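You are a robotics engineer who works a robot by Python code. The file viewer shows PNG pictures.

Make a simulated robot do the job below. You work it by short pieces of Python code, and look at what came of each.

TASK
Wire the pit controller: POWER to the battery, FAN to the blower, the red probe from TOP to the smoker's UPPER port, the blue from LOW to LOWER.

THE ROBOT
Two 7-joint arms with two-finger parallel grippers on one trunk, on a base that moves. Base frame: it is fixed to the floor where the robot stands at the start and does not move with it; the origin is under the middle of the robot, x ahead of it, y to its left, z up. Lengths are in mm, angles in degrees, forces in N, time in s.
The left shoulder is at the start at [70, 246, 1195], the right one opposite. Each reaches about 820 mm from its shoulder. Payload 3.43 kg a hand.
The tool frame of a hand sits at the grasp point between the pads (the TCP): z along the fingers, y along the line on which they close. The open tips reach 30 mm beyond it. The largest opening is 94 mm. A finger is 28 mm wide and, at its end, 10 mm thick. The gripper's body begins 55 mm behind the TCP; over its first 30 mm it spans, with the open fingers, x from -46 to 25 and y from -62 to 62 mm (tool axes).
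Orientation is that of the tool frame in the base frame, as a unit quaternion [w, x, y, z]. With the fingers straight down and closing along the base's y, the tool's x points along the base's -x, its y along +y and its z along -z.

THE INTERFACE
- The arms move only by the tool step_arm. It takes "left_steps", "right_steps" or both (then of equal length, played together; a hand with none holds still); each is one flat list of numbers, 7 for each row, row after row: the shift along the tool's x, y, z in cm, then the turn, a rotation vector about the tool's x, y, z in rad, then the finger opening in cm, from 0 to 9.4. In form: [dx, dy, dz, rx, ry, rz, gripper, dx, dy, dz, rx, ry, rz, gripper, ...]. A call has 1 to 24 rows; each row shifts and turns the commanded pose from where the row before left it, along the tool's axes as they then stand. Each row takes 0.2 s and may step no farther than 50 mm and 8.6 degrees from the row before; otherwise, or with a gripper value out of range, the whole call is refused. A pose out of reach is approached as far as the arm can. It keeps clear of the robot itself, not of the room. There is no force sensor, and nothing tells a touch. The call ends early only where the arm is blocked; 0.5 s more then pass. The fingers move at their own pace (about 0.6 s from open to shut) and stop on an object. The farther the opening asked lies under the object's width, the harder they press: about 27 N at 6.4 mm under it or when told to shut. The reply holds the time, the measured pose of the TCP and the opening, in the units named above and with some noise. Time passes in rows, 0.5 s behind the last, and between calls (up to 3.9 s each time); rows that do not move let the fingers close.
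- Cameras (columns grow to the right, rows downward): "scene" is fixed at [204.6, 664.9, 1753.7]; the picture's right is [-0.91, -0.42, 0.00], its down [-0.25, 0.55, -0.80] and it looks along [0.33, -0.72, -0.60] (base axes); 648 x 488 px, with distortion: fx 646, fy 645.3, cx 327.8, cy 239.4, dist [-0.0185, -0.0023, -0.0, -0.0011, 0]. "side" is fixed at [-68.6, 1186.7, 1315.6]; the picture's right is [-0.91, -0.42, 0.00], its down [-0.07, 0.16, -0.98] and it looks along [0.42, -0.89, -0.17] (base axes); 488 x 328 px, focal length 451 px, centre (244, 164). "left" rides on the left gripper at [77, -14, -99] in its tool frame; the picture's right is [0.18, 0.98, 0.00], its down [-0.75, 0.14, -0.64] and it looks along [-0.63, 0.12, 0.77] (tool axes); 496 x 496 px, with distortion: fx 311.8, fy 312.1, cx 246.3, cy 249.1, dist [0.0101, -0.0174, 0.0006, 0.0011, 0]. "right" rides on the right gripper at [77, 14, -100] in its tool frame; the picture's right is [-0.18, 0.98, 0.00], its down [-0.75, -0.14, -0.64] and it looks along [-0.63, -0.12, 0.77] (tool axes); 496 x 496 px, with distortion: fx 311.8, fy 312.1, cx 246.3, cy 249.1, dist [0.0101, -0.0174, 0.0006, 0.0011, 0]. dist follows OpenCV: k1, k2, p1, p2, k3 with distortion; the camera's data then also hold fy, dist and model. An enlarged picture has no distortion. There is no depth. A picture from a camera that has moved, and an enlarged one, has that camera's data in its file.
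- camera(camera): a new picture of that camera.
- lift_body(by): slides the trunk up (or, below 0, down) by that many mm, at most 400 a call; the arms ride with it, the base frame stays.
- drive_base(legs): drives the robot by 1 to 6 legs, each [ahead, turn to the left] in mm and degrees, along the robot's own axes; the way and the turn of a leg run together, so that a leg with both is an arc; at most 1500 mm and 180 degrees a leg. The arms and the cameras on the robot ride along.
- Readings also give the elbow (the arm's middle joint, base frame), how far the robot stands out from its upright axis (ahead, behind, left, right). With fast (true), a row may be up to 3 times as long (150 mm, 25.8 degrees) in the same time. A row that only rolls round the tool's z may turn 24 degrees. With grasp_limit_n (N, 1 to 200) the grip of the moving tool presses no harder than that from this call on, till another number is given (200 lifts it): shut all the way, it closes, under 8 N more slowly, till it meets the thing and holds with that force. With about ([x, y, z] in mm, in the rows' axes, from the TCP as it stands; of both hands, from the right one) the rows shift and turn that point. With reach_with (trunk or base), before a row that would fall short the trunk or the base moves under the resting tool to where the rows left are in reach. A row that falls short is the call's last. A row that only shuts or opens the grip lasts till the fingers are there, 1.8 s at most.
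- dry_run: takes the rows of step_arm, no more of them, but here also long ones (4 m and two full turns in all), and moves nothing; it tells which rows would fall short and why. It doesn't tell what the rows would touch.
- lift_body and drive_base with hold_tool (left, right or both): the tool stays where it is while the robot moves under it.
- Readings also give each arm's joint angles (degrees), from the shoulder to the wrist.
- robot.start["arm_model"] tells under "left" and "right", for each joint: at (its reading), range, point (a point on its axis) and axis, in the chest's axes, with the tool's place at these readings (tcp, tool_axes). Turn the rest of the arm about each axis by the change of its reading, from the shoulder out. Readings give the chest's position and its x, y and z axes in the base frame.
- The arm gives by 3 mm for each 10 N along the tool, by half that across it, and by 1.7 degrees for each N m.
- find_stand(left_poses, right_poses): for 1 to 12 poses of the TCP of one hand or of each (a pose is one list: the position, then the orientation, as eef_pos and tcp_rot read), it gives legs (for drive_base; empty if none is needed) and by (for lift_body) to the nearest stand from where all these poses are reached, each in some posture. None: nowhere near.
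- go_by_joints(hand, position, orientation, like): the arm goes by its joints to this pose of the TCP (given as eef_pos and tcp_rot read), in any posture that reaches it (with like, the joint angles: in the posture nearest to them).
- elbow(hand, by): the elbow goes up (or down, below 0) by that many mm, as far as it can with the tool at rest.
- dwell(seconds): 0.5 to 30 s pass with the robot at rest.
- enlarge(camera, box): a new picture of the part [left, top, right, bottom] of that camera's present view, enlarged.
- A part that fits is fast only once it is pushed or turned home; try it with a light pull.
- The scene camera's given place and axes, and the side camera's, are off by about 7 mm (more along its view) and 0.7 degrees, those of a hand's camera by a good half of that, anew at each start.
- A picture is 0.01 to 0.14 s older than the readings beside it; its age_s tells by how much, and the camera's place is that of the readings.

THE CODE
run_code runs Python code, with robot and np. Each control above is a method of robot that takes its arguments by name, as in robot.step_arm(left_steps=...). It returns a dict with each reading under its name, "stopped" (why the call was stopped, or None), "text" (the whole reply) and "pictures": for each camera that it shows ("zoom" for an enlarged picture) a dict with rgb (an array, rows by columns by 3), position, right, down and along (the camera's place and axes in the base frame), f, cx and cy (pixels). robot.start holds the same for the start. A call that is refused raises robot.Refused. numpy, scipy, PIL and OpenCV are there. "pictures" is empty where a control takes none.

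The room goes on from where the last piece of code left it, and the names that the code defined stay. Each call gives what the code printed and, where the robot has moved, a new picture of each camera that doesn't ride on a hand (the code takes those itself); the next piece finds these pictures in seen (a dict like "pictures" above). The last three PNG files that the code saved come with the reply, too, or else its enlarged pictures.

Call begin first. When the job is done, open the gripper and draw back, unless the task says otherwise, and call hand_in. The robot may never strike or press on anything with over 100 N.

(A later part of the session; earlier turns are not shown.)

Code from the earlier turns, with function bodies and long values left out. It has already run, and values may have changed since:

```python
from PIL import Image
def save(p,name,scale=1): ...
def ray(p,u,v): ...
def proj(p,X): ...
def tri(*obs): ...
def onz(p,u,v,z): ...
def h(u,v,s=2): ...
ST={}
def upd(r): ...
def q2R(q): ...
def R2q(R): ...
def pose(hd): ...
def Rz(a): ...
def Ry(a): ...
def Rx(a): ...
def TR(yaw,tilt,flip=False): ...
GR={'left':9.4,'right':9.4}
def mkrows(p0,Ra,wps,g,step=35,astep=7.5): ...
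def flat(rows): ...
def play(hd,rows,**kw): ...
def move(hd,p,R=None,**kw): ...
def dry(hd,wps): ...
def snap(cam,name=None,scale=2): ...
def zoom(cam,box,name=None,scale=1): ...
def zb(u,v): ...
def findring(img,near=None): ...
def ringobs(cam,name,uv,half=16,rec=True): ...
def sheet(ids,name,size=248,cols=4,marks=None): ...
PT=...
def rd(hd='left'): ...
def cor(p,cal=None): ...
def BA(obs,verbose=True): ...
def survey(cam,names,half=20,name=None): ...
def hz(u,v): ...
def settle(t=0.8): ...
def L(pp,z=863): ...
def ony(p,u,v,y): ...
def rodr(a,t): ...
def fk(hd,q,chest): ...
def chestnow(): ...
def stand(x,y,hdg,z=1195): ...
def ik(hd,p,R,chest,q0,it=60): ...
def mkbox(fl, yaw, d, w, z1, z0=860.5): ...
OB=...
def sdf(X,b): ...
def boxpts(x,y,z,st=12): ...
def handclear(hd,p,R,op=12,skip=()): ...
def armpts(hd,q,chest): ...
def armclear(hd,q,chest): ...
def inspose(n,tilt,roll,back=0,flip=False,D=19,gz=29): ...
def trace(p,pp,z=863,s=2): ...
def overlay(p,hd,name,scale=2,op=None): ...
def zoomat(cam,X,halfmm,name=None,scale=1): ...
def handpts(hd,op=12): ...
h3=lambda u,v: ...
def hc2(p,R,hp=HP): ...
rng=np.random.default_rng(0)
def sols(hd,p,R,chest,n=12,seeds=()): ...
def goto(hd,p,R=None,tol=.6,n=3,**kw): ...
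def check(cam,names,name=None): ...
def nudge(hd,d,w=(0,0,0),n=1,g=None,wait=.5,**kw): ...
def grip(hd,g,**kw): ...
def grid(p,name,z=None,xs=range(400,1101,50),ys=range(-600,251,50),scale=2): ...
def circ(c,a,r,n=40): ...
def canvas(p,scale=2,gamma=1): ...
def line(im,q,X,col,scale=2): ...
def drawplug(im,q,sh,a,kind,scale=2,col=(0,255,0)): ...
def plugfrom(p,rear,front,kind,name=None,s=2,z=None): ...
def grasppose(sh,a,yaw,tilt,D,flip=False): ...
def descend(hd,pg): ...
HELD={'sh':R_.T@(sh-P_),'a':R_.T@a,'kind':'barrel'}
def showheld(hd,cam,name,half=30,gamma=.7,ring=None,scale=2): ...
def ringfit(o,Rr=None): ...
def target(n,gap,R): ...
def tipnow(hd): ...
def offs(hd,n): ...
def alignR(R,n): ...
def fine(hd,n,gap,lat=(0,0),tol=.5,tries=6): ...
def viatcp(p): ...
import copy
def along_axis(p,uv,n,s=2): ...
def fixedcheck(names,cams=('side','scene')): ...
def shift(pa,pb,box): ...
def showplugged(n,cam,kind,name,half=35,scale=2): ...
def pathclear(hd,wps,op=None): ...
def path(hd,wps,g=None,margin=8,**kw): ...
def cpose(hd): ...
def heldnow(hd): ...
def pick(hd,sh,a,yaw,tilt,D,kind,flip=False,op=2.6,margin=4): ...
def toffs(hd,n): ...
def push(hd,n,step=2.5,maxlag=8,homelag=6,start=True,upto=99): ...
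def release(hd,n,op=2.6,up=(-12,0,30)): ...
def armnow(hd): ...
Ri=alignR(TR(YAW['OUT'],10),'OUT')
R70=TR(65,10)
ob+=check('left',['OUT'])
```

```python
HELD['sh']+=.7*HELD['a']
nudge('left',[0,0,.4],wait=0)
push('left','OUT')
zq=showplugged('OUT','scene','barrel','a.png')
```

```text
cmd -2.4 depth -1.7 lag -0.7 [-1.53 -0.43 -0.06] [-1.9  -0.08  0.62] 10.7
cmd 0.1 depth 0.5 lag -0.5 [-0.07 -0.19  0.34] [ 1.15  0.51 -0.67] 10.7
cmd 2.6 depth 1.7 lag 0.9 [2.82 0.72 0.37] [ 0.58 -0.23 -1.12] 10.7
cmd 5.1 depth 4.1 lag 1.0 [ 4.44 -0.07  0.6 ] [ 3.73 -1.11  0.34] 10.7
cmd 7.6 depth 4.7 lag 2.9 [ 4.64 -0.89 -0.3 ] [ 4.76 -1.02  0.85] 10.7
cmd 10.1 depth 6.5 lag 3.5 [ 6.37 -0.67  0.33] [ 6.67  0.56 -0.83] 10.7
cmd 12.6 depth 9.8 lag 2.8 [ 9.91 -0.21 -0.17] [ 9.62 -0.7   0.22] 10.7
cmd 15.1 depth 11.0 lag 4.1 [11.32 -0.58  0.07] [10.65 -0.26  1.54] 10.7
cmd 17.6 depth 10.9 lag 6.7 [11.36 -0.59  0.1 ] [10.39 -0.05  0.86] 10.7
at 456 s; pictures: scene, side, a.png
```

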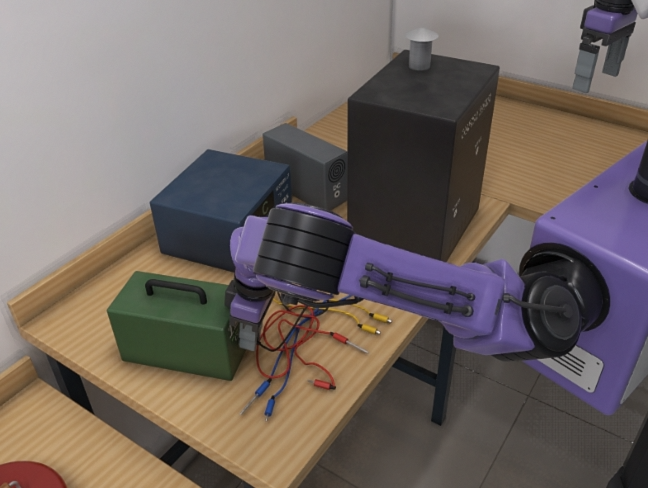

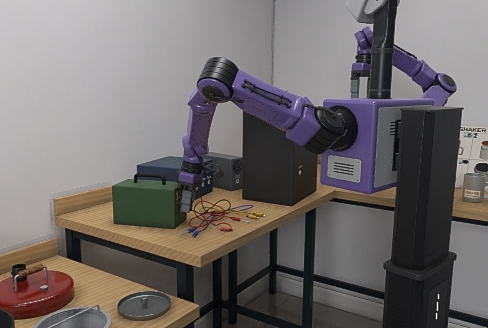

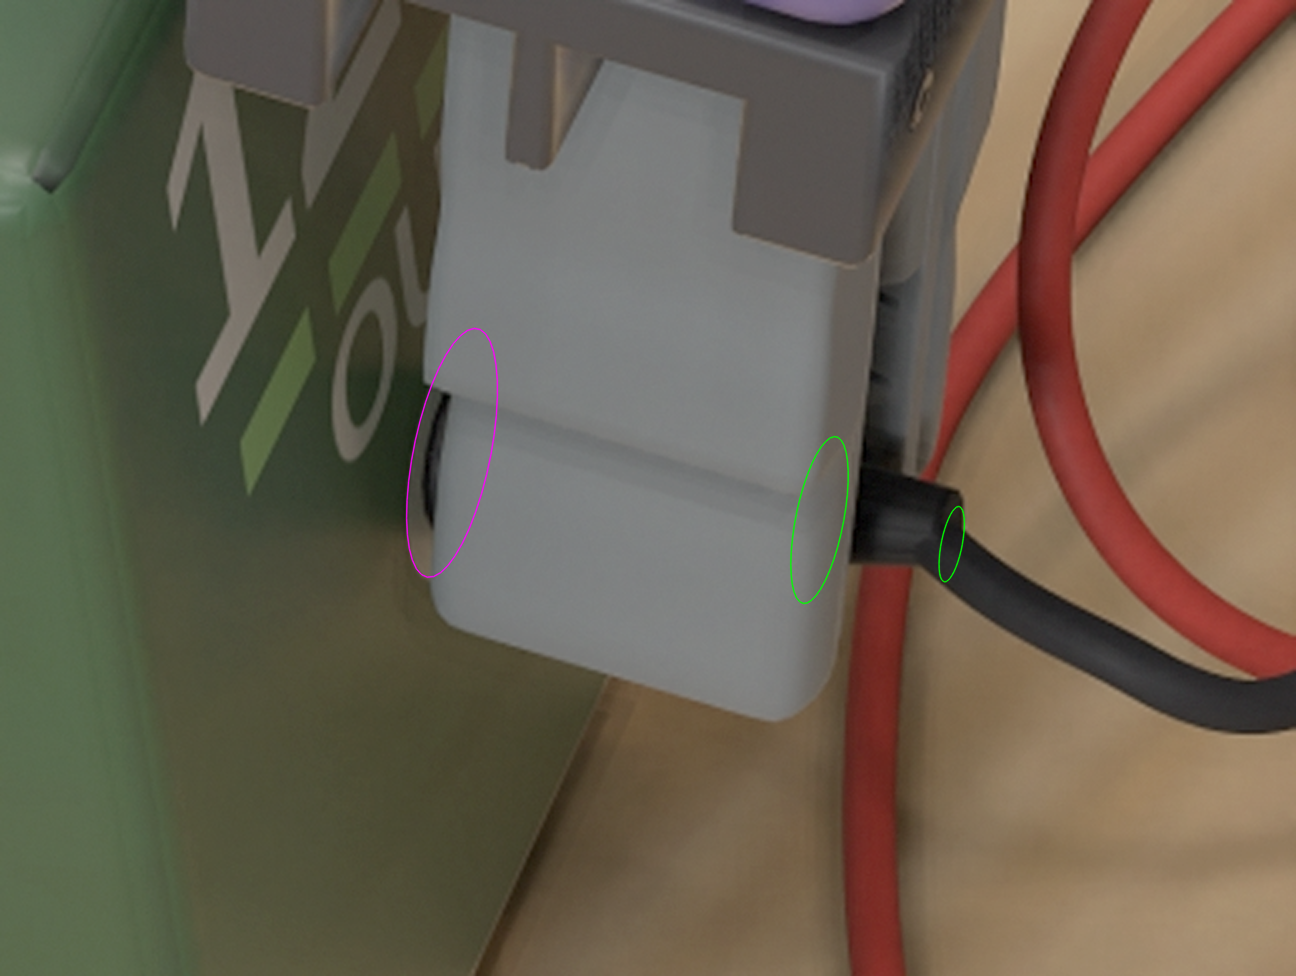

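```python
release('left','OUT',up=(-8,0,35)); nudge('left',[-15,0,50],n=4)
move('left',[590,-130,1100],TR(0,0),g=9.4); settle()
zO=showplugged('OUT','scene','barrel','a.png')
c7=snap('left'); grid(c7,'b.png',xs=range(450,801,50),ys=range(-350,151,50))
zoom('side',[165,150,265,240],'c.png',3)
```

```text
[11.32 -0.57  0.1 ]
opening 25.6 [679.7   2.2 936.8]
left at [ 588.2 -129.3 1099.6] err [-1.8  0.7 -0.4] rot err [-0.11 -0.11  0.  ] open 93.5
at 464 s; pictures: scene, side, a.png, b.png, c.png
```

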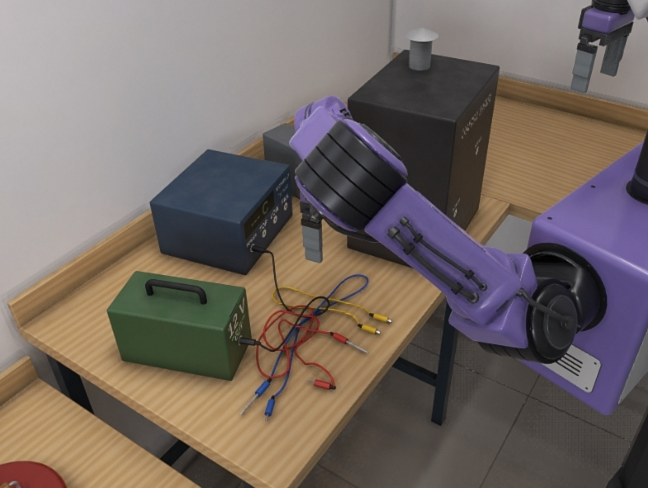

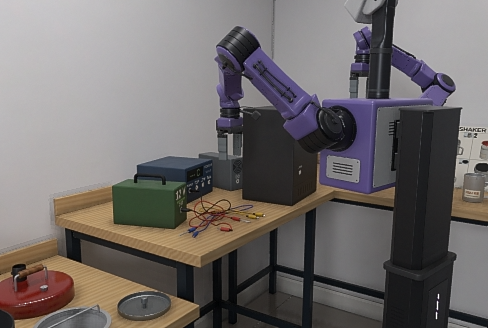

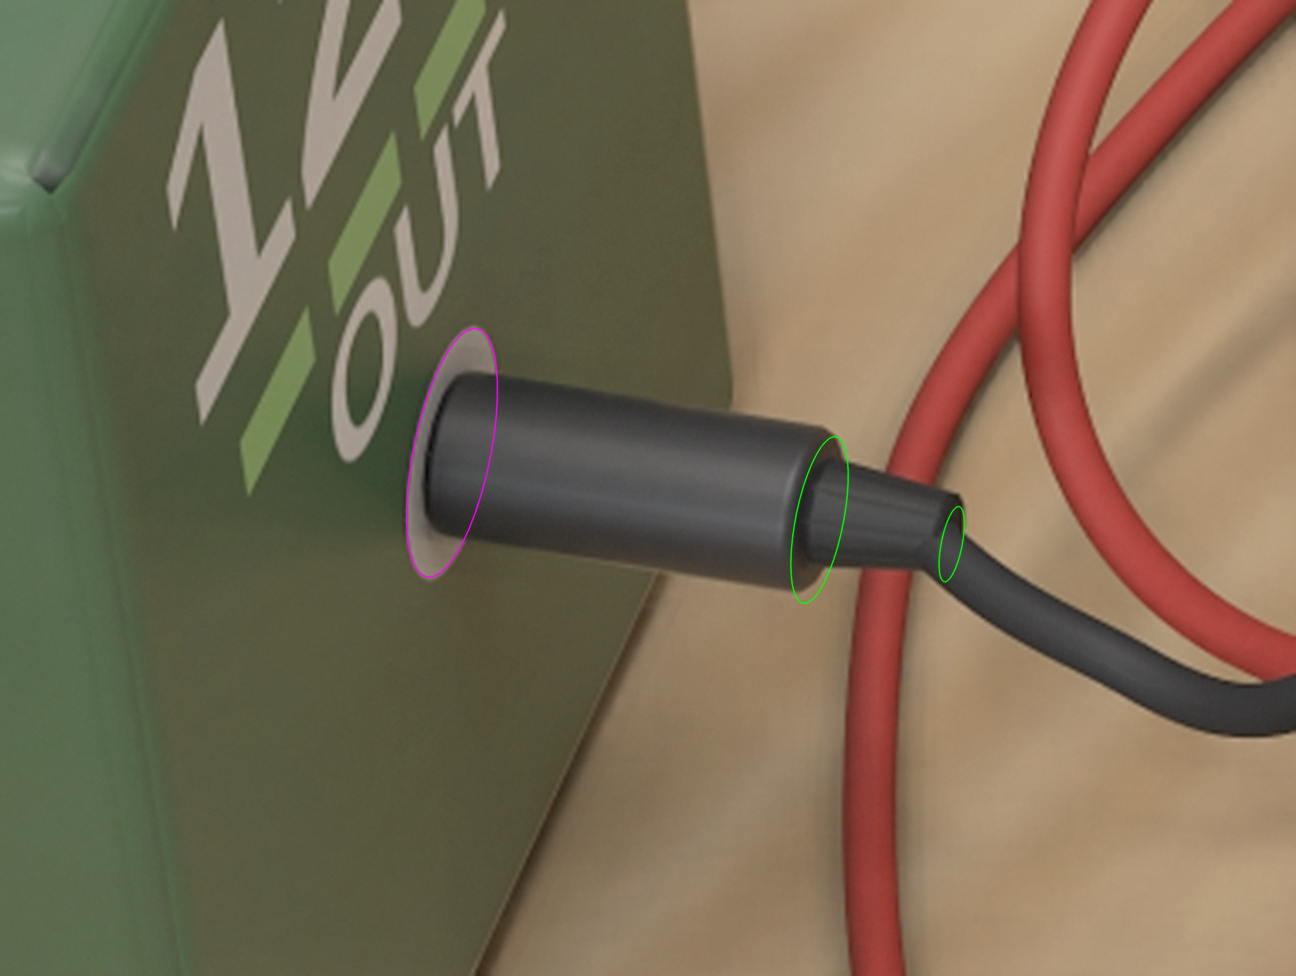

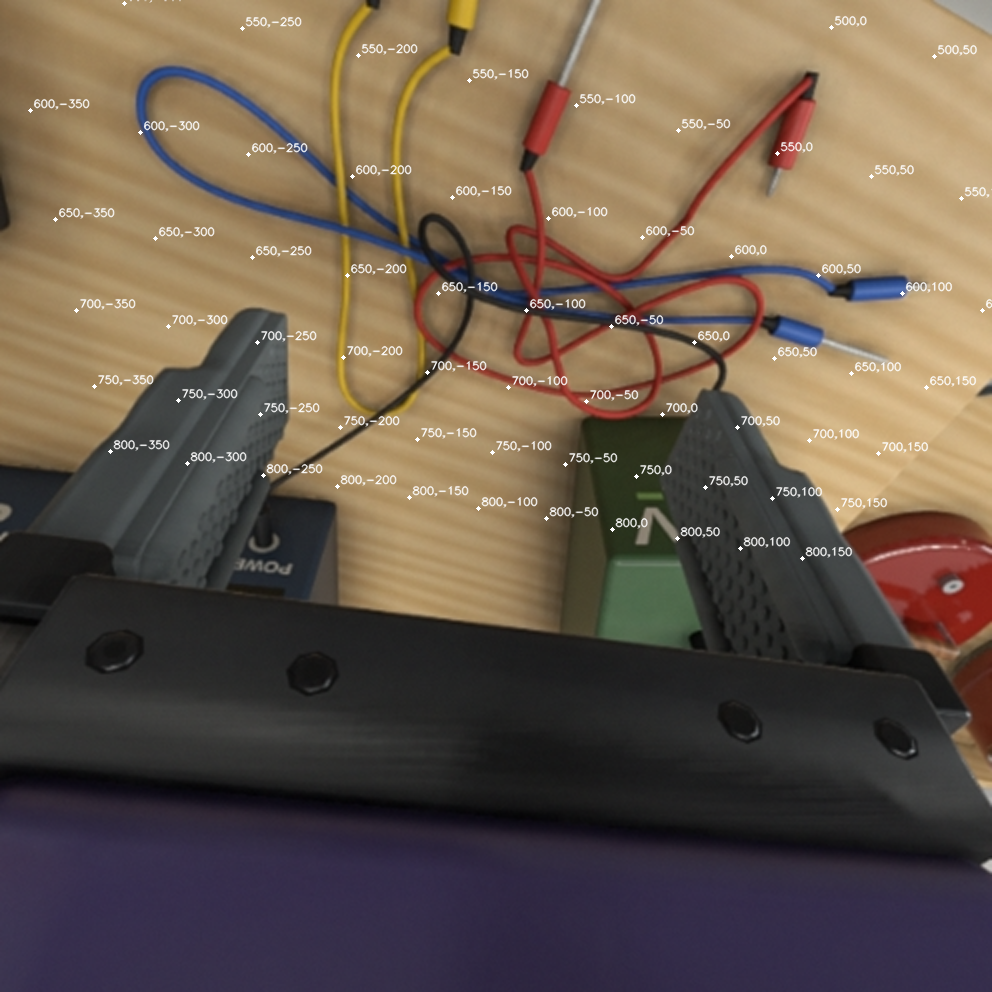

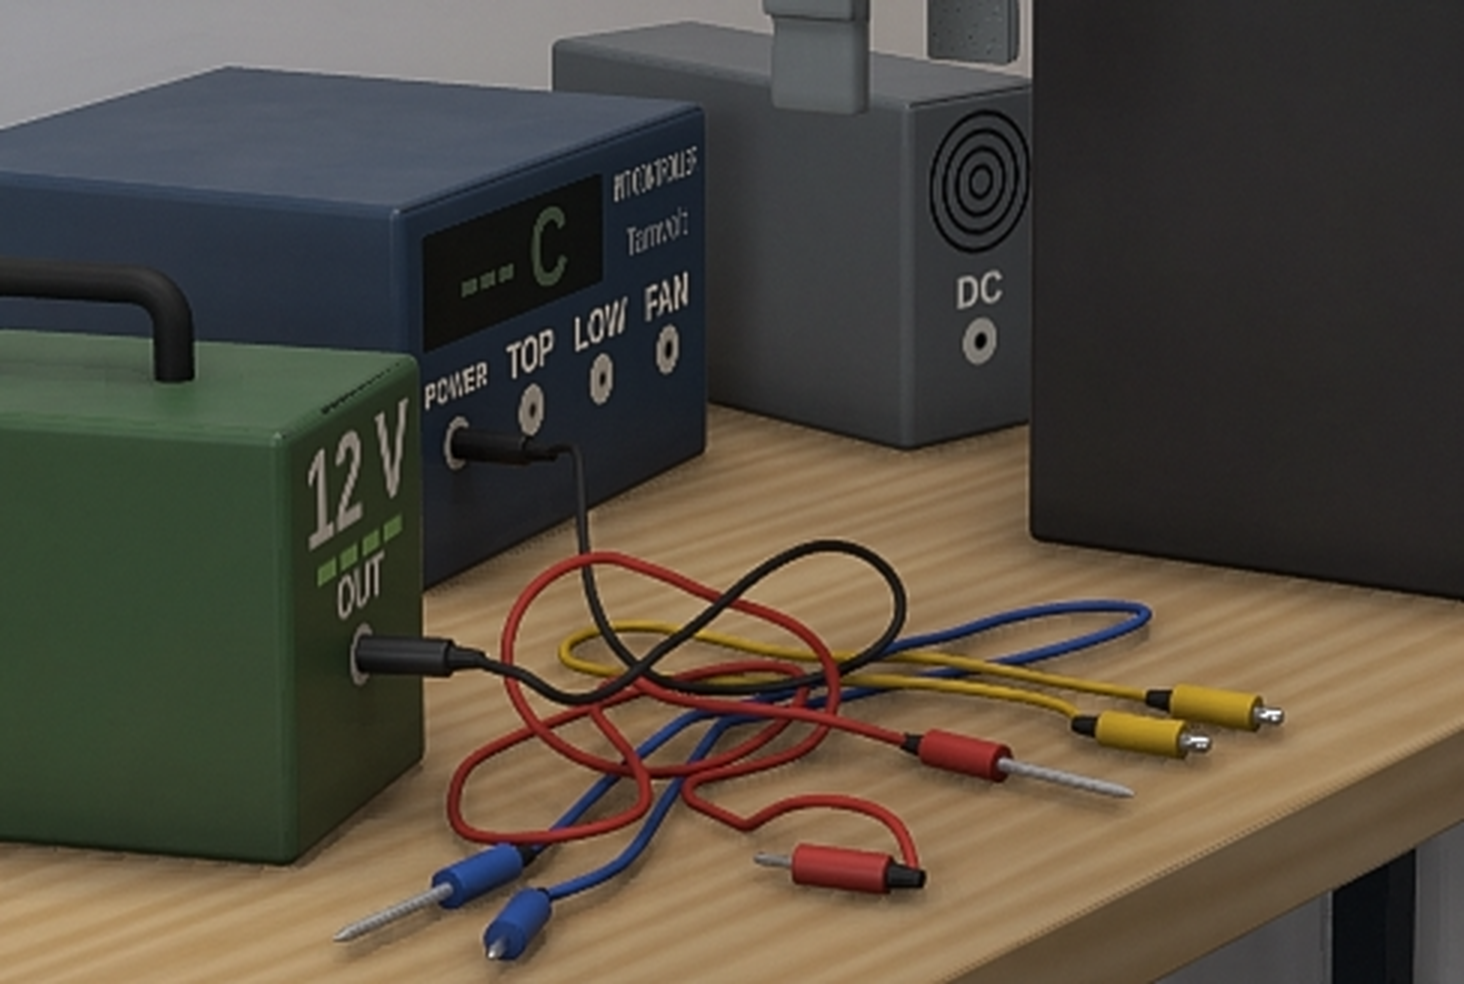

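```python
def handpts(hd,op=12):
    o=op/2; sg=-1 if hd=='left' else 1
    parts={'finger':np.vstack([boxpts((-13.5,13.5),(o,o+10),(0,30)),boxpts((-13.5,13.5),(-o-10,-o),(0,30)),boxpts((-15,15),(o,o+15),(-55,0)),boxpts((-15,15),(-o-15,-o),(-55,0))]),
     'body':np.vstack([boxpts((-25,25),(-52,52),(-104,-55)),boxpts((-46,-24),(-22,22),(-104,-59))]),
     'neck':np.array([[36*np.cos(t),36*np.sin(t),z] for t in np.arange(0,6.28,.4) for z in(-110,-125,-140,-155,-170)])}
    al=np.array([-.63,-.12*sg,.77]); rt=np.array([-.18*sg,.98,0]); dn=np.cross(al,rt); c=np.array([77,14*sg,-99.5])
    B=boxpts((-14,14),(-14,14),(-26,0)); parts['cam']=np.vstack([c+B@np.array([rt,dn,al]),np.linspace([35,0,-138],[85,14*sg,-135],5)])
    return parts
HP=handpts('left',12)
res=[]
for tilt in range(2,12,1):
    for roll in range(10,42,3):
      for D in(19,21,23):
        c0=hc2(*inspose('DC',tilt,roll,0,True,D,25.5),HP); c1=hc2(*inspose('DC',tilt,roll,14,True,D,25.5),HP)
        m={k:min(c0[k],c1[k]) for k in c0}
        res.append((min(v[0] for k,v in m.items() if k!='finger'),tilt,roll,D,m))
res.sort(key=lambda r:-r[0])
for r_ in res[:10]: print(r_)
def best(hd,p,R,ch,n=10):
    seeds=[np.array([rng.uniform(70,140),rng.uniform(0,60),rng.uniform(30,110),rng.uniform(30,90),rng.uniform(-70,40),rng.uniform(-120,-50),rng.uniform(-140,-40)]) for i in range(n)]
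    s_=sols(hd,p,R,ch,0,seeds); return s_[:1]
for st in[(160,-150,-45,1195),(220,-150,-45,1195),(220,-100,-55,1195),(260,-120,-55,1195),(260,-170,-45,1230),(280,-100,-65,1195)]:
    print(st)
    for k,(p,R) in {'DC0':inspose('DC',6,25,14,True,22),'DC1':inspose('DC',6,25,0,True,22),'FAN':inspose('FAN',10,0,0,True,18)}.items(): print('   ',k,best('left',p,R,stand(*st)))
    print('    yel',sols('left',[512,-190,895],TR(0,-6),stand(*st),6)[:1])
```

```text
(6.6, 7, 28, 23, {'finger': (8.7, 'blower'), 'body': (7.7, 'blower'), 'neck': (24.5, 'smoker'), 'cam': (6.6, 'ctl'), 'wrist': (6.6, 'smoker')})
(6.2, 6, 25, 23, {'finger': (8.8, 'blower'), 'body': (6.2, 'blower'), 'neck': (25.0, 'smoker'), 'cam': (13.3, 'ctl'), 'wrist': (7.4, 'smoker')})
(6.2, 6, 28, 23, {'finger': (8.8, 'blower'), 'body': (6.2, 'blower'), 'neck': (26.8, 'smoker'), 'cam': (6.5, 'ctl'), 'wrist': (10.3, 'smoker')})
(5.7, 7, 25, 21, {'finger': (6.7, 'blower'), 'body': (5.7, 'blower'), 'neck': (24.6, 'smoker'), 'cam': (13.4, 'ctl'), 'wrist': (5.7, 'smoker')})
(5.7, 7, 28, 21, {'finger': (6.7, 'blower'), 'body': (5.7, 'blower'), 'neck': (26.5, 'smoker'), 'cam': (6.4, 'ctl'), 'wrist': (8.6, 'smoker')})
(5.1, 8, 28, 19, {'finger': (4.7, 'blower'), 'body': (5.1, 'blower'), 'neck': (26.0, 'smoker'), 'cam': (6.5, 'ctl'), 'wrist': (6.8, 'smoker')})
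(4.9, 8, 28, 21, {'finger': (6.7, 'blower'), 'body': (7.1, 'blower'), 'neck': (24.1, 'smoker'), 'cam': (6.8, 'ctl'), 'wrist': (4.9, 'smoker')})
(4.8, 5, 19, 23, {'finger': (8.9, 'blower'), 'body': (4.8, 'blower'), 'neck': (23.5, 'smoker'), 'cam': (16.2, 'blower'), 'wrist': (5.1, 'smoker')})
(4.8, 5, 22, 23, {'finger': (8.9, 'blower'), 'body': (4.8, 'blower'), 'neck': (25.4, 'smoker'), 'cam': (15.9, 'blower'), 'wrist': (8.1, 'smoker')})
(4.8, 5, 25, 23, {'finger': (8.9, 'blower'), 'body': (4.8, 'blower'), 'neck': (27.3, 'smoker'), 'cam': (13.6, 'ctl'), 'wrist': (11.1, 'smoker')})
(160, -150, -45, 1195)
    DC0 [(46, (-0.6, 'smoker'), [115.0, 23.0, 32.0, 81.0, -27.0, -33.0, -125.0])]
    DC1 [(50, (12.3, 'smoker'), [110.0, 27.0, 41.0, 77.0, -36.0, -39.0, -119.0])]
    FAN [(61, (46.0, 'smoker'), [88.0, 38.0, 82.0, 71.0, -70.0, -95.0, -68.0])]
    yel []
(220, -150, -45, 1195)
    DC0 [(52, (-0.3, 'smoker'), [78.0, 41.0, 90.0, 92.0, -82.0, -67.0, -83.0])]
    DC1 [(55, (12.8, 'smoker'), [80.0, 40.0, 88.0, 89.0, -79.0, -66.0, -86.0])]
    FAN [(59, (47.1, 'smoker'), [94.0, 40.0, 74.0, 85.0, -68.0, -92.0, -58.0])]
    yel []
(220, -100, -55, 1195)
    DC0 [(51, (-0.0, 'smoker'), [85.0, 48.0, 82.0, 93.0, -80.0, -61.0, -80.0])]
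    DC1 [(54, (13.2, 'smoker'), [77.0, 48.0, 93.0, 90.0, -82.0, -67.0, -82.0])]
    FAN [(58, (47.4, 'smoker'), [96.0, 48.0, 71.0, 86.0, -68.0, -92.0, -55.0])]
    yel []
(260, -120, -55, 1195)
    DC0 [(41, (1.4, 'smoker'), [83.0, 51.0, 83.0, 103.0, -86.0, -63.0, -71.0])]
    DC1 [(44, (14.3, 'smoker'), [77.0, 51.0, 91.0, 100.0, -86.0, -67.0, -73.0])]
    FAN [(47, (48.2, 'smoker'), [109.0, 48.0, 55.0, 97.0, -66.0, -83.0, -50.0])]
    yel []
(260, -170, -45, 1230)
    DC0 [(30, (1.3, 'smoker'), [124.0, 7.0, 20.0, 100.0, -8.0, -10.0, -139.0])]
    DC1 [(47, (13.6, 'smoker'), [68.0, 42.0, 96.0, 97.0, -91.0, -68.0, -79.0])]
    FAN [(50, (48.2, 'smoker'), [86.0, 44.0, 79.0, 94.0, -76.0, -94.0, -50.0])]
    yel []
(280, -100, -65, 1195)
    DC0 [(33, (2.8, 'smoker'), [106.0, 60.0, 56.0, 111.0, -88.0, -51.0, -64.0])]
    DC1 [(35, (15.6, 'smoker'), [99.0, 62.0, 64.0, 109.0, -87.0, -55.0, -67.0])]
    FAN [(37, (48.4, 'smoker'), [130.0, 51.0, 28.0, 107.0, -63.0, -71.0, -49.0])]
    yel []
at 464 s; pictures: none, as the robot has not moved
```

```python
def hc2(p,R,hp=None):
    hp=HP if hp is None else hp; out={}
    for k,X in hp.items():
        W=p+X@R.T; out[k]=min((round(float(sdf(W,b).min()),1),n) for n,b in OB.items())
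    w=p-190*R[:,2]; out['wrist']=min((round(float(sdf(w[None],b).min())-50,1),n) for n,b in OB.items())
    return out
views=[([715,-330,1010],TR(-65,30)),([735,-390,965],TR(-70,35)),([745,-380,1060],TR(-75,25)),([725,-385,930],TR(-65,42))]
for p,R in views:
    q=ik('left',np.array(p,float),R,chestnow(),ST['left_joint angles']); print(hc2(np.array(p,float),R,handpts('left',94)),q is not None and (np.round(q),armclear('left',q,chestnow())))
```

```text
{'finger': (10.9, 'smoker'), 'body': (28.6, 'smoker'), 'neck': (66.4, 'smoker'), 'cam': (130.9, 'smoker'), 'wrist': (80.8, 'smoker')} (array([106.,  24.,  61.,  75., -57., -51.,  16.]), (82.5, 'smoker'))
{'finger': (7.7, 'smoker'), 'body': (17.7, 'smoker'), 'neck': (37.0, 'smoker'), 'cam': (83.7, 'smoker'), 'wrist': (45.8, 'smoker')} (array([ 93.,  13.,  69.,  55., -56., -47.,   0.]), (40.7, 'smoker'))
{'finger': (23.5, 'smoker'), 'body': (33.4, 'smoker'), 'neck': (51.6, 'smoker'), 'cam': (94.9, 'smoker'), 'wrist': (49.7, 'smoker')} (array([100.,   6.,  71.,  40., -39., -75.,  -3.]), (41.1, 'smoker'))
{'finger': (-1.5, 'smoker'), 'body': (6.7, 'smoker'), 'neck': (34.9, 'smoker'), 'cam': (76.5, 'table'), 'wrist': (54.7, 'smoker')} (array([ 93.,  17.,  61.,  65., -70., -28.,  11.]), (56.4, 'smoker'))
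at 464 s; pictures: none, as the robot has not moved
```

```python
GR['left']=5.0; DV=[]; ob=[]
path('left',[([680,-240,1060],TR(-40,20))],step=20,astep=6)
for i,(p,R) in enumerate([([720,-330,1010],TR(-65,32)),([745,-385,1060],TR(-72,25)),([738,-395,970],TR(-68,38)),([735,-380,930],TR(-62,45))]):
    move('left',p,R,step=12,astep=4); settle(1); print(armnow('left'))
    ob+=check('left',['DC','FAN']); DV.append(snap('left'))
Image.fromarray(np.hstack([canvas(DV[0],2,.7),canvas(DV[1],2,.7)])).save('a.png')
Image.fromarray(np.hstack([canvas(DV[2],2,.7),canvas(DV[3],2,.7)])).save('b.png')
for o in ob: print(o['name'],ringfit(o)[:3],ringfit(o,9.05))
```

```text
left at [ 679.2 -242.6 1061.4] err [-0.8 -2.6  1.4] rot err [-0.13  0.06 -0.28] open 50.1
left at [ 721.8 -327.7 1009.7] err [ 1.8  2.3 -0.3] rot err [ 0.12 -0.36  0.34] open 50.1
(89.1, 'smoker')
view 248 [('FAN', [24.0, -28.0])]
    FAN miss mm [ 0.47  1.87 -1.72]
left at [ 746.2 -385.4 1060.5] err [ 1.2 -0.4  0.5] rot err [-0.02  0.31 -0.07] open 50.1
(34.3, 'smoker')
view 252 [('DC', [9.0, -19.0]), ('FAN', [24.0, -21.0])]
    DC miss mm [ 0.11  1.05 -1.05]
    FAN miss mm [ 0.62  1.85 -0.66]
left at [ 736.7 -395.2  970.8] err [-1.3 -0.2  0.8] rot err [ 0.11  0.   -0.27] open 50.1
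(40.9, 'smoker')
view 256 [('FAN', [37.0, -15.0])]
    FAN miss mm [ 1.18  2.19 -0.83]
left at [ 735.  -379.8  931. ] err [0.  0.2 1. ] rot err [ 0.22 -0.05 -0.23] open 50.1
(63.7, 'smoker')
view 260 []
FAN (np.float64(9.1989909884076), np.float64(9.220382154764156), np.float64(9.172474957618986)) [ 818.43 -396.83  912.85]
DC (np.float64(9.112659043706834), np.float64(9.086622721145662), np.float64(9.09868415336166)) [ 741.26 -508.39  901.86]
FAN (np.float64(9.155719834866693), np.float64(9.126398034792674), np.float64(9.178400045696547)) [ 819.65 -398.29  914.67]
FAN (np.float64(9.121283932083285), np.float64(9.093233185066127), np.float64(9.125000373850012)) [ 819.93 -398.15  912.45]
at 479 s; pictures: scene, side, a.png, b.png
```

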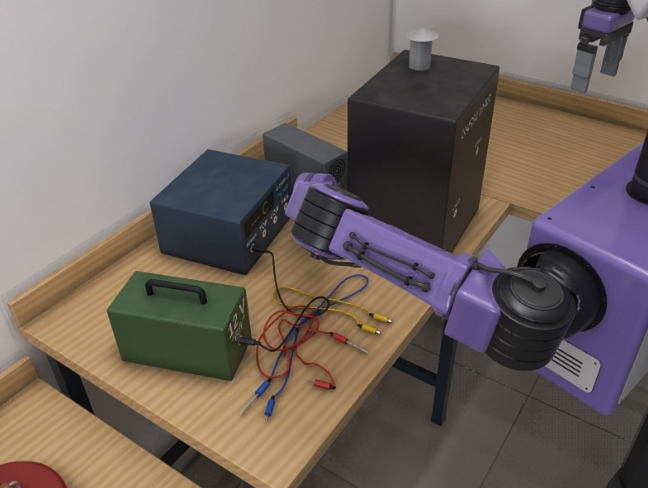

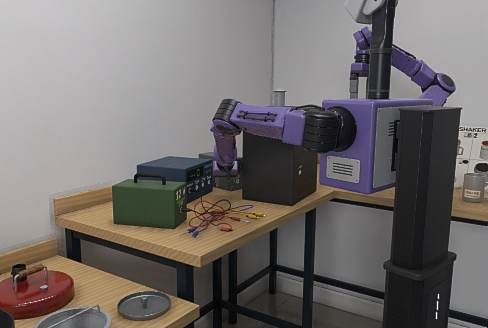

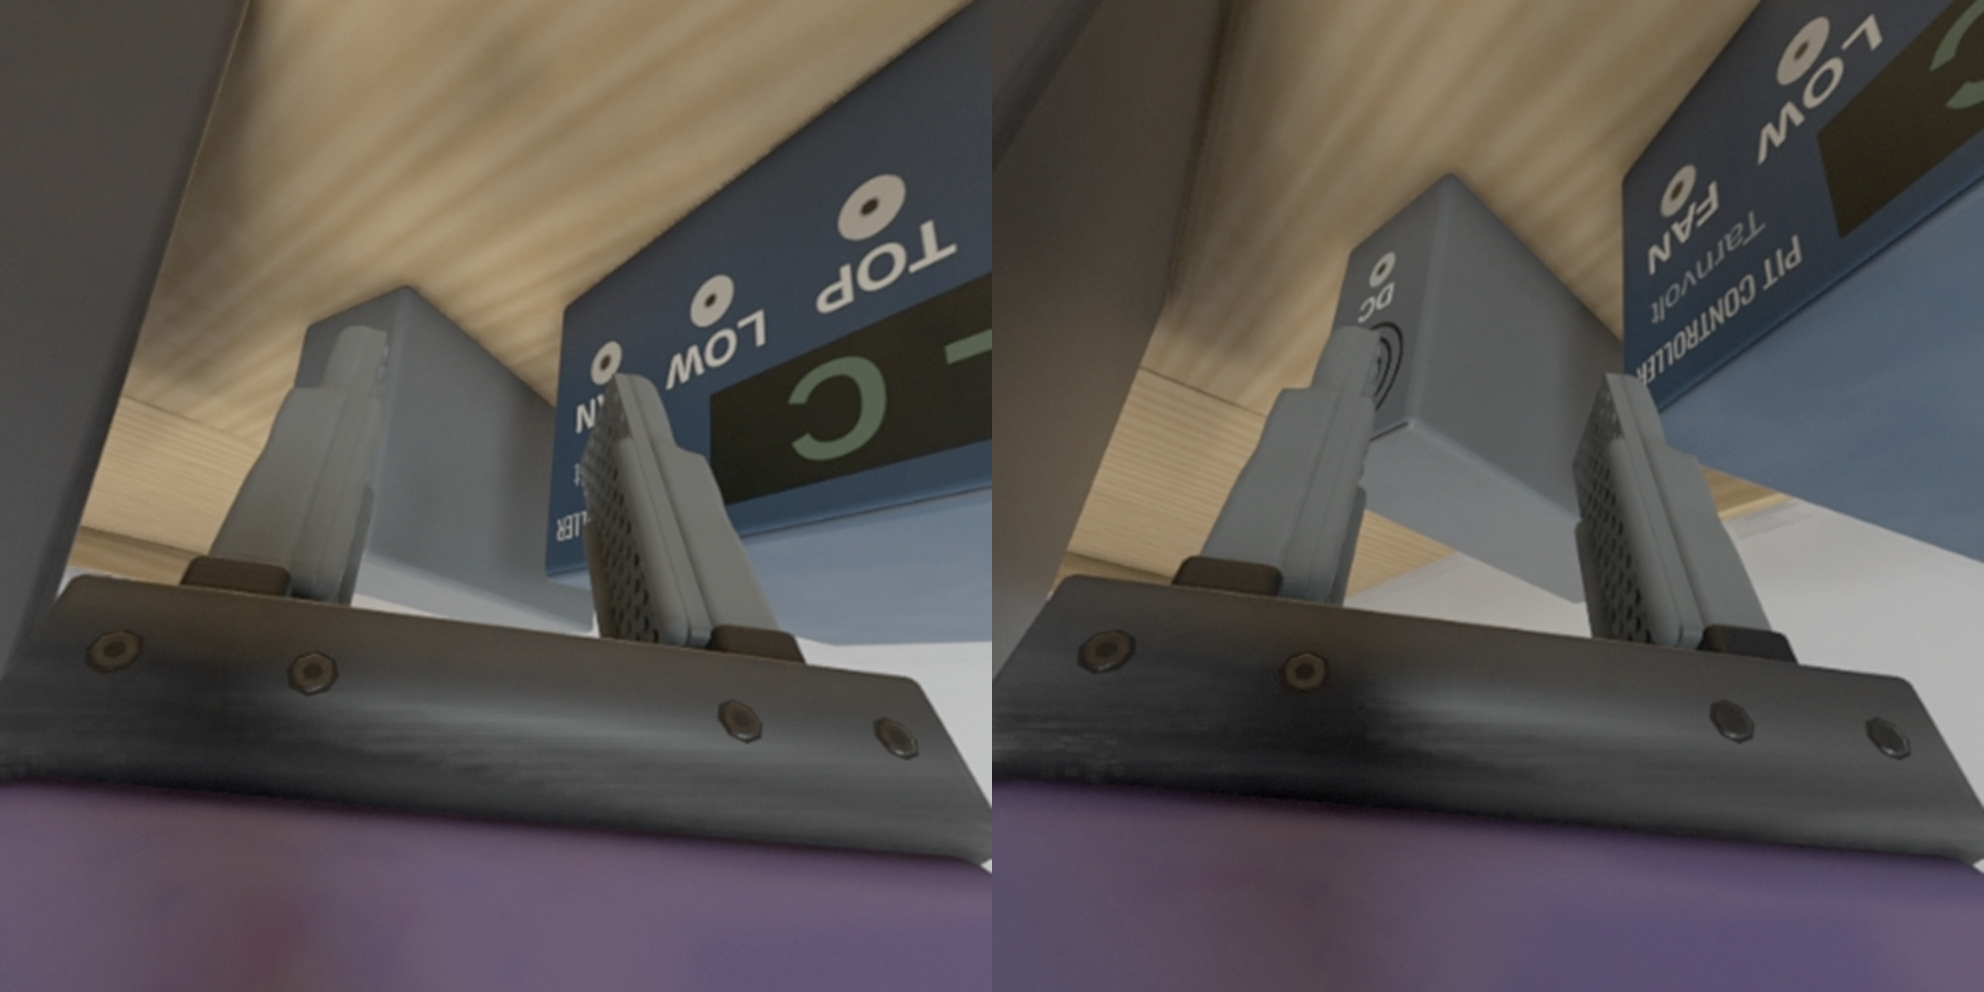

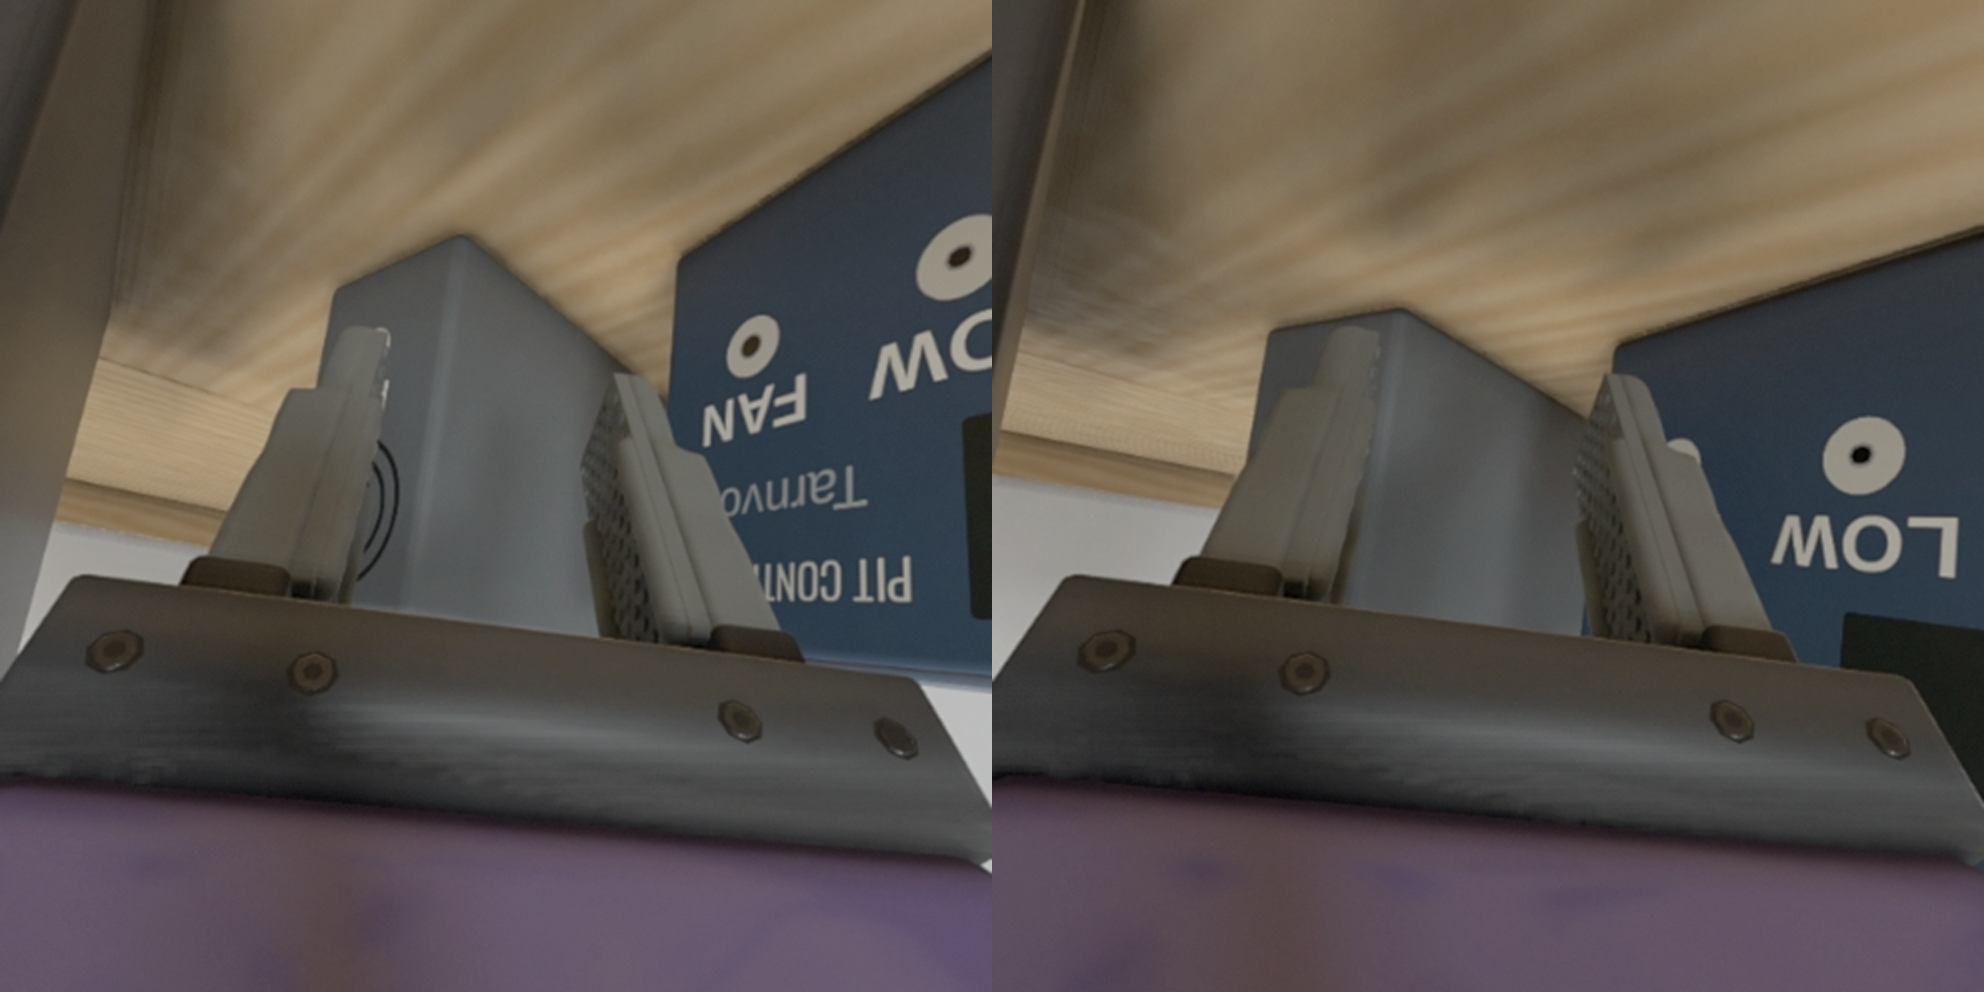

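```python
for i,(p,R) in enumerate([([728,-385,940],TR(-82,42)),([722,-385,1000],TR(-82,35))]):
    move('left',p,R,step=12,astep=4); settle(1); print(armnow('left'))
    ob+=check('left',['DC','FAN','LOW']); DV.append(snap('left'))
for o in ob[-5:]: print(o['name'],ringfit(o)[:3],ringfit(o,9.05))
def drawbox(im,q,b,col,scale=2):
    c,R,hf=b
    for i in range(3):
        j,k=[m for m in range(3) if m!=i]
        for sj in(-1,1):
            for sk in(-1,1):
                X=np.zeros((30,3)); X[:,i]=np.linspace(-hf[i],hf[i],30); X[:,j]=sj*hf[j]; X[:,k]=sk*hf[k]; X=c+X@R.T
                d=X-q['position']; ok=(d@q['along'])>.6*np.linalg.norm(d,axis=1)
                if ok.sum()>1: line(im,q,X[ok],col,scale)
def boxes(p,scale=2):
    im=canvas(p,scale,.7); q=cor(p)
    for n,col in(('blower',(0,255,0)),('smoker',(255,0,0)),('ctl',(255,255,0))): drawbox(im,q,OB[n],col,scale)
    return im
Image.fromarray(np.hstack([boxes(DV[4]),boxes(DV[5])])).save('a.png')
Image.fromarray(np.hstack([boxes(DV[0]),boxes(DV[1])])).save('b.png')
```

```text
left at [ 727.9 -386.   938.1] err [-0.1 -1.  -1.9] rot err [-0.49 -0.14  0.56] open 50.1
(62.7, 'ctl')
view 264 [('DC', [-7.0, -16.0]), ('FAN', [11.0, -13.0])]
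    DC miss mm [-0.72  0.13 -1.06]
    FAN miss mm [ 0.33  0.66 -0.94]
left at [ 723.2 -386.6 1001.3] err [ 1.2 -1.6  1.3] rot err [ 0.19  0.33 -0.53] open 50.1
(54.9, 'smoker')
view 268 [('DC', [8.0, -14.0]), ('FAN', [29.0, -16.0])]
    DC miss mm [ 0.35  0.6  -0.92]
    FAN miss mm [ 1.04  1.64 -0.65]
FAN (np.float64(9.121283932083285), np.float64(9.093233185066127), np.float64(9.125000373850012)) [ 819.93 -398.15  912.45]
DC (np.float64(9.173891356408136), np.float64(9.166422764429722), np.float64(9.134649532282708)) [ 740.25 -508.58  901.34]
FAN (np.float64(9.265727280876641), np.float64(9.246430298599916), np.float64(9.251240838960141)) [ 818.22 -398.16  912.11]
DC (np.float64(9.111893375135162), np.float64(9.105293128969091), np.float64(9.096737898470167)) [ 741.31 -508.08  902.08]
FAN (np.float64(9.17663306544603), np.float64(9.156547956932815), np.float64(9.182646099580095)) [ 819.29 -397.62  914.  ]
at 484 s; pictures: scene, side, a.png, b.png
```

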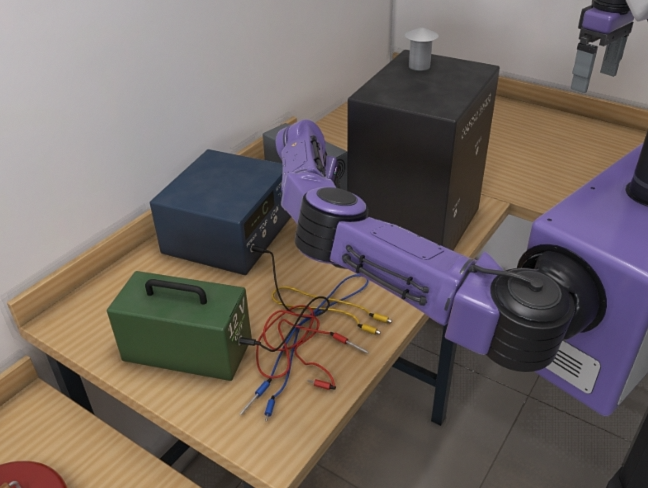

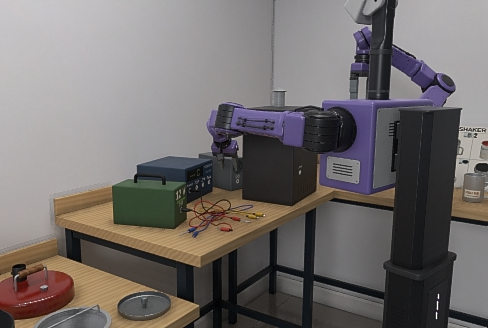

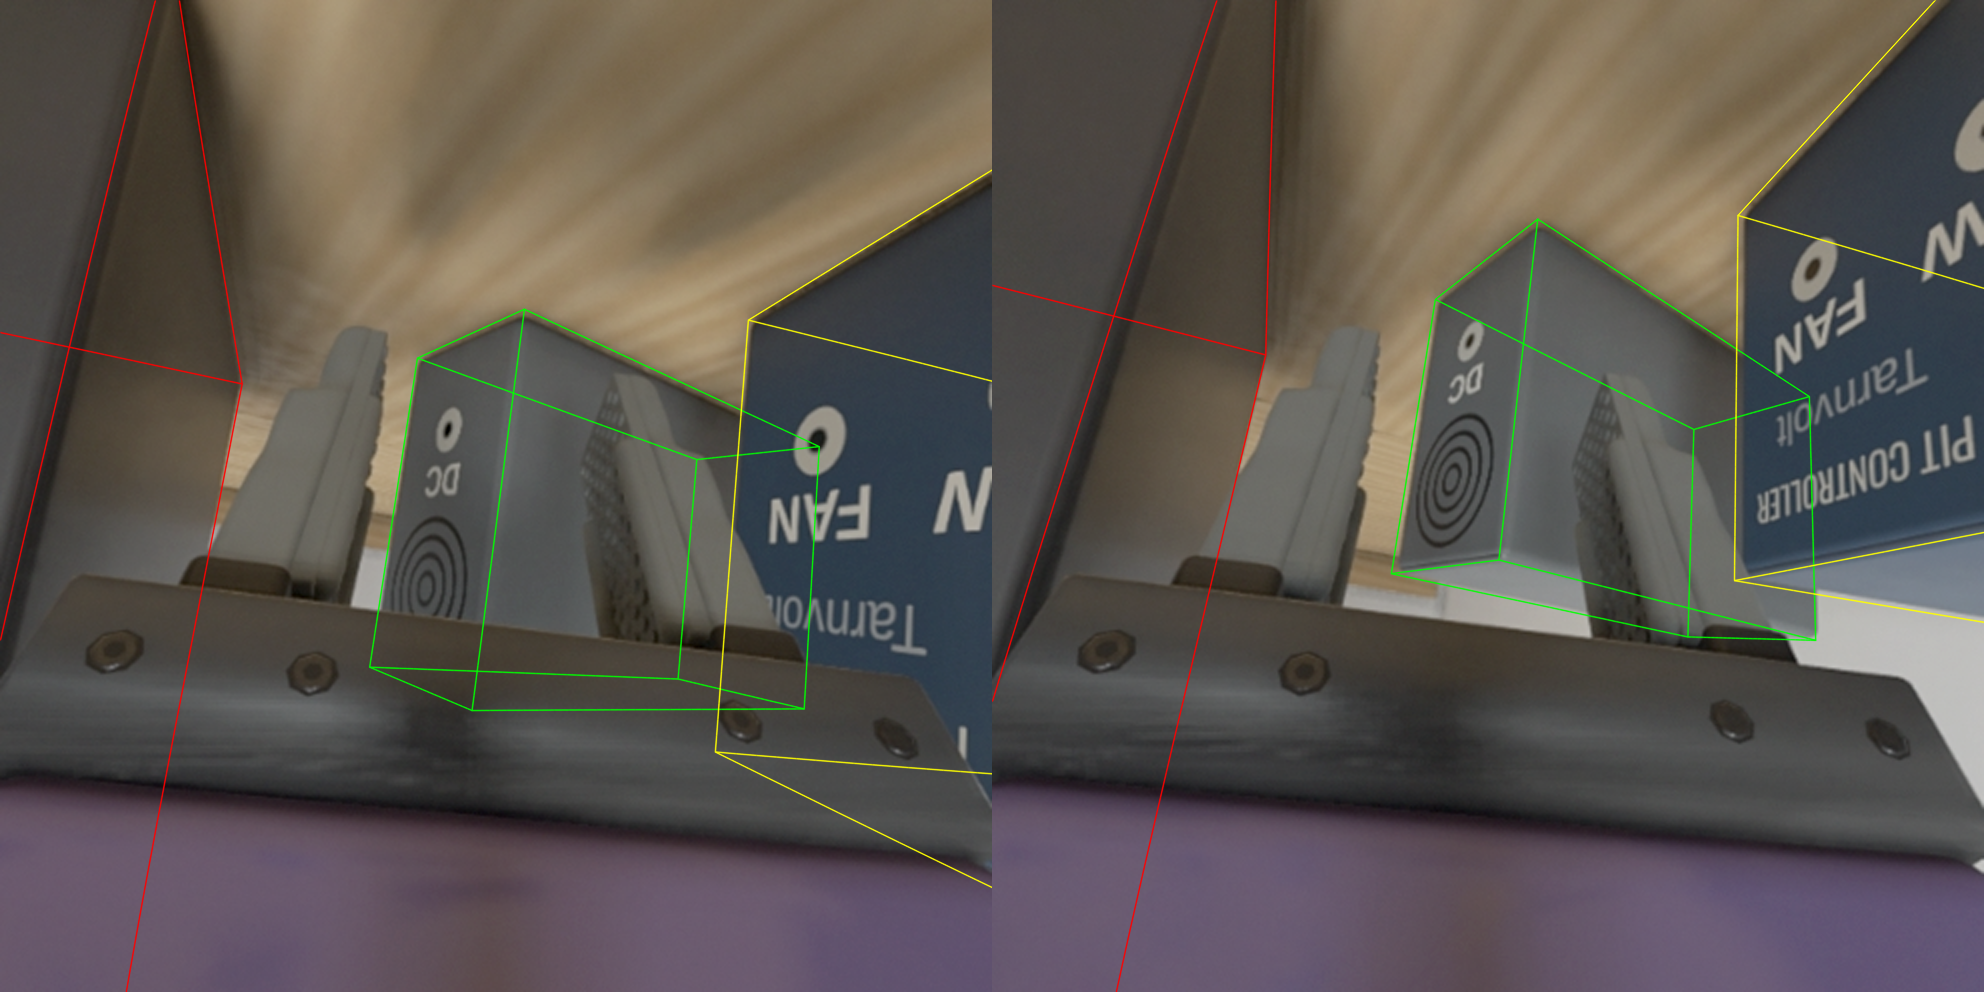

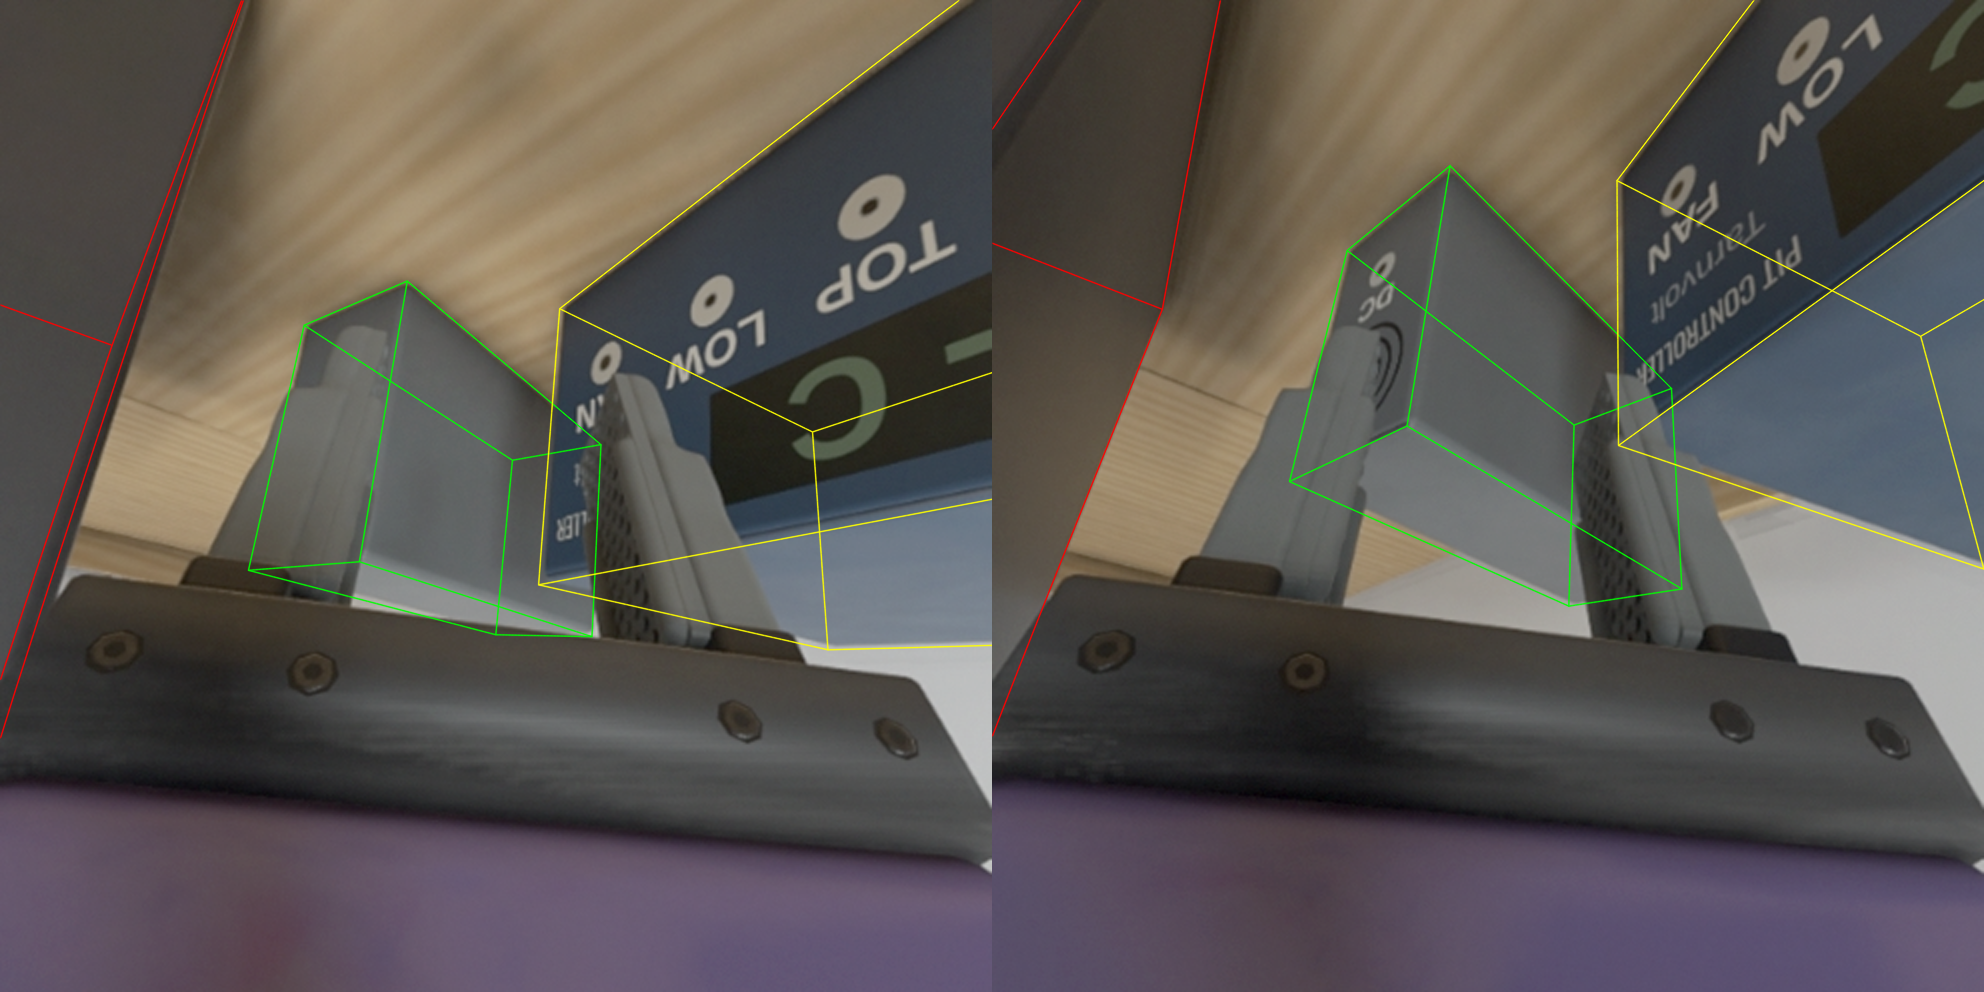

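```python
OB['smoker']=mkbox((442,-362),-3,215,287,1222)
PTfix=copy.deepcopy(PT)   # frame in which the fixed cameras were calibrated
path('left',[([700,-280,1050],TR(-65,25)),([600,-200,1060],TR(-10,5))],step=15,astep=5)
goto('left',[535,-185,975],TR(0,-7),g=3.0,n=0,step=20); settle(.5)
zY=zoomat('left',[510,-178,867],50,'a.png',2); snap('left','b.png')
```

```text
left at [ 597.3 -198.8 1059. ] err [-2.7  1.2 -1. ] rot err [-0.05 -0.05  0.47] open 50.1
left at [ 536.6 -183.9  975.6] err [1.6 1.1 0.6] rot [-0.14  0.11 -0.34] open 30.4 q [131.  27.  38. 111. -34. -64.  92.]
at 491 s; pictures: scene, side, a.png, b.png
```

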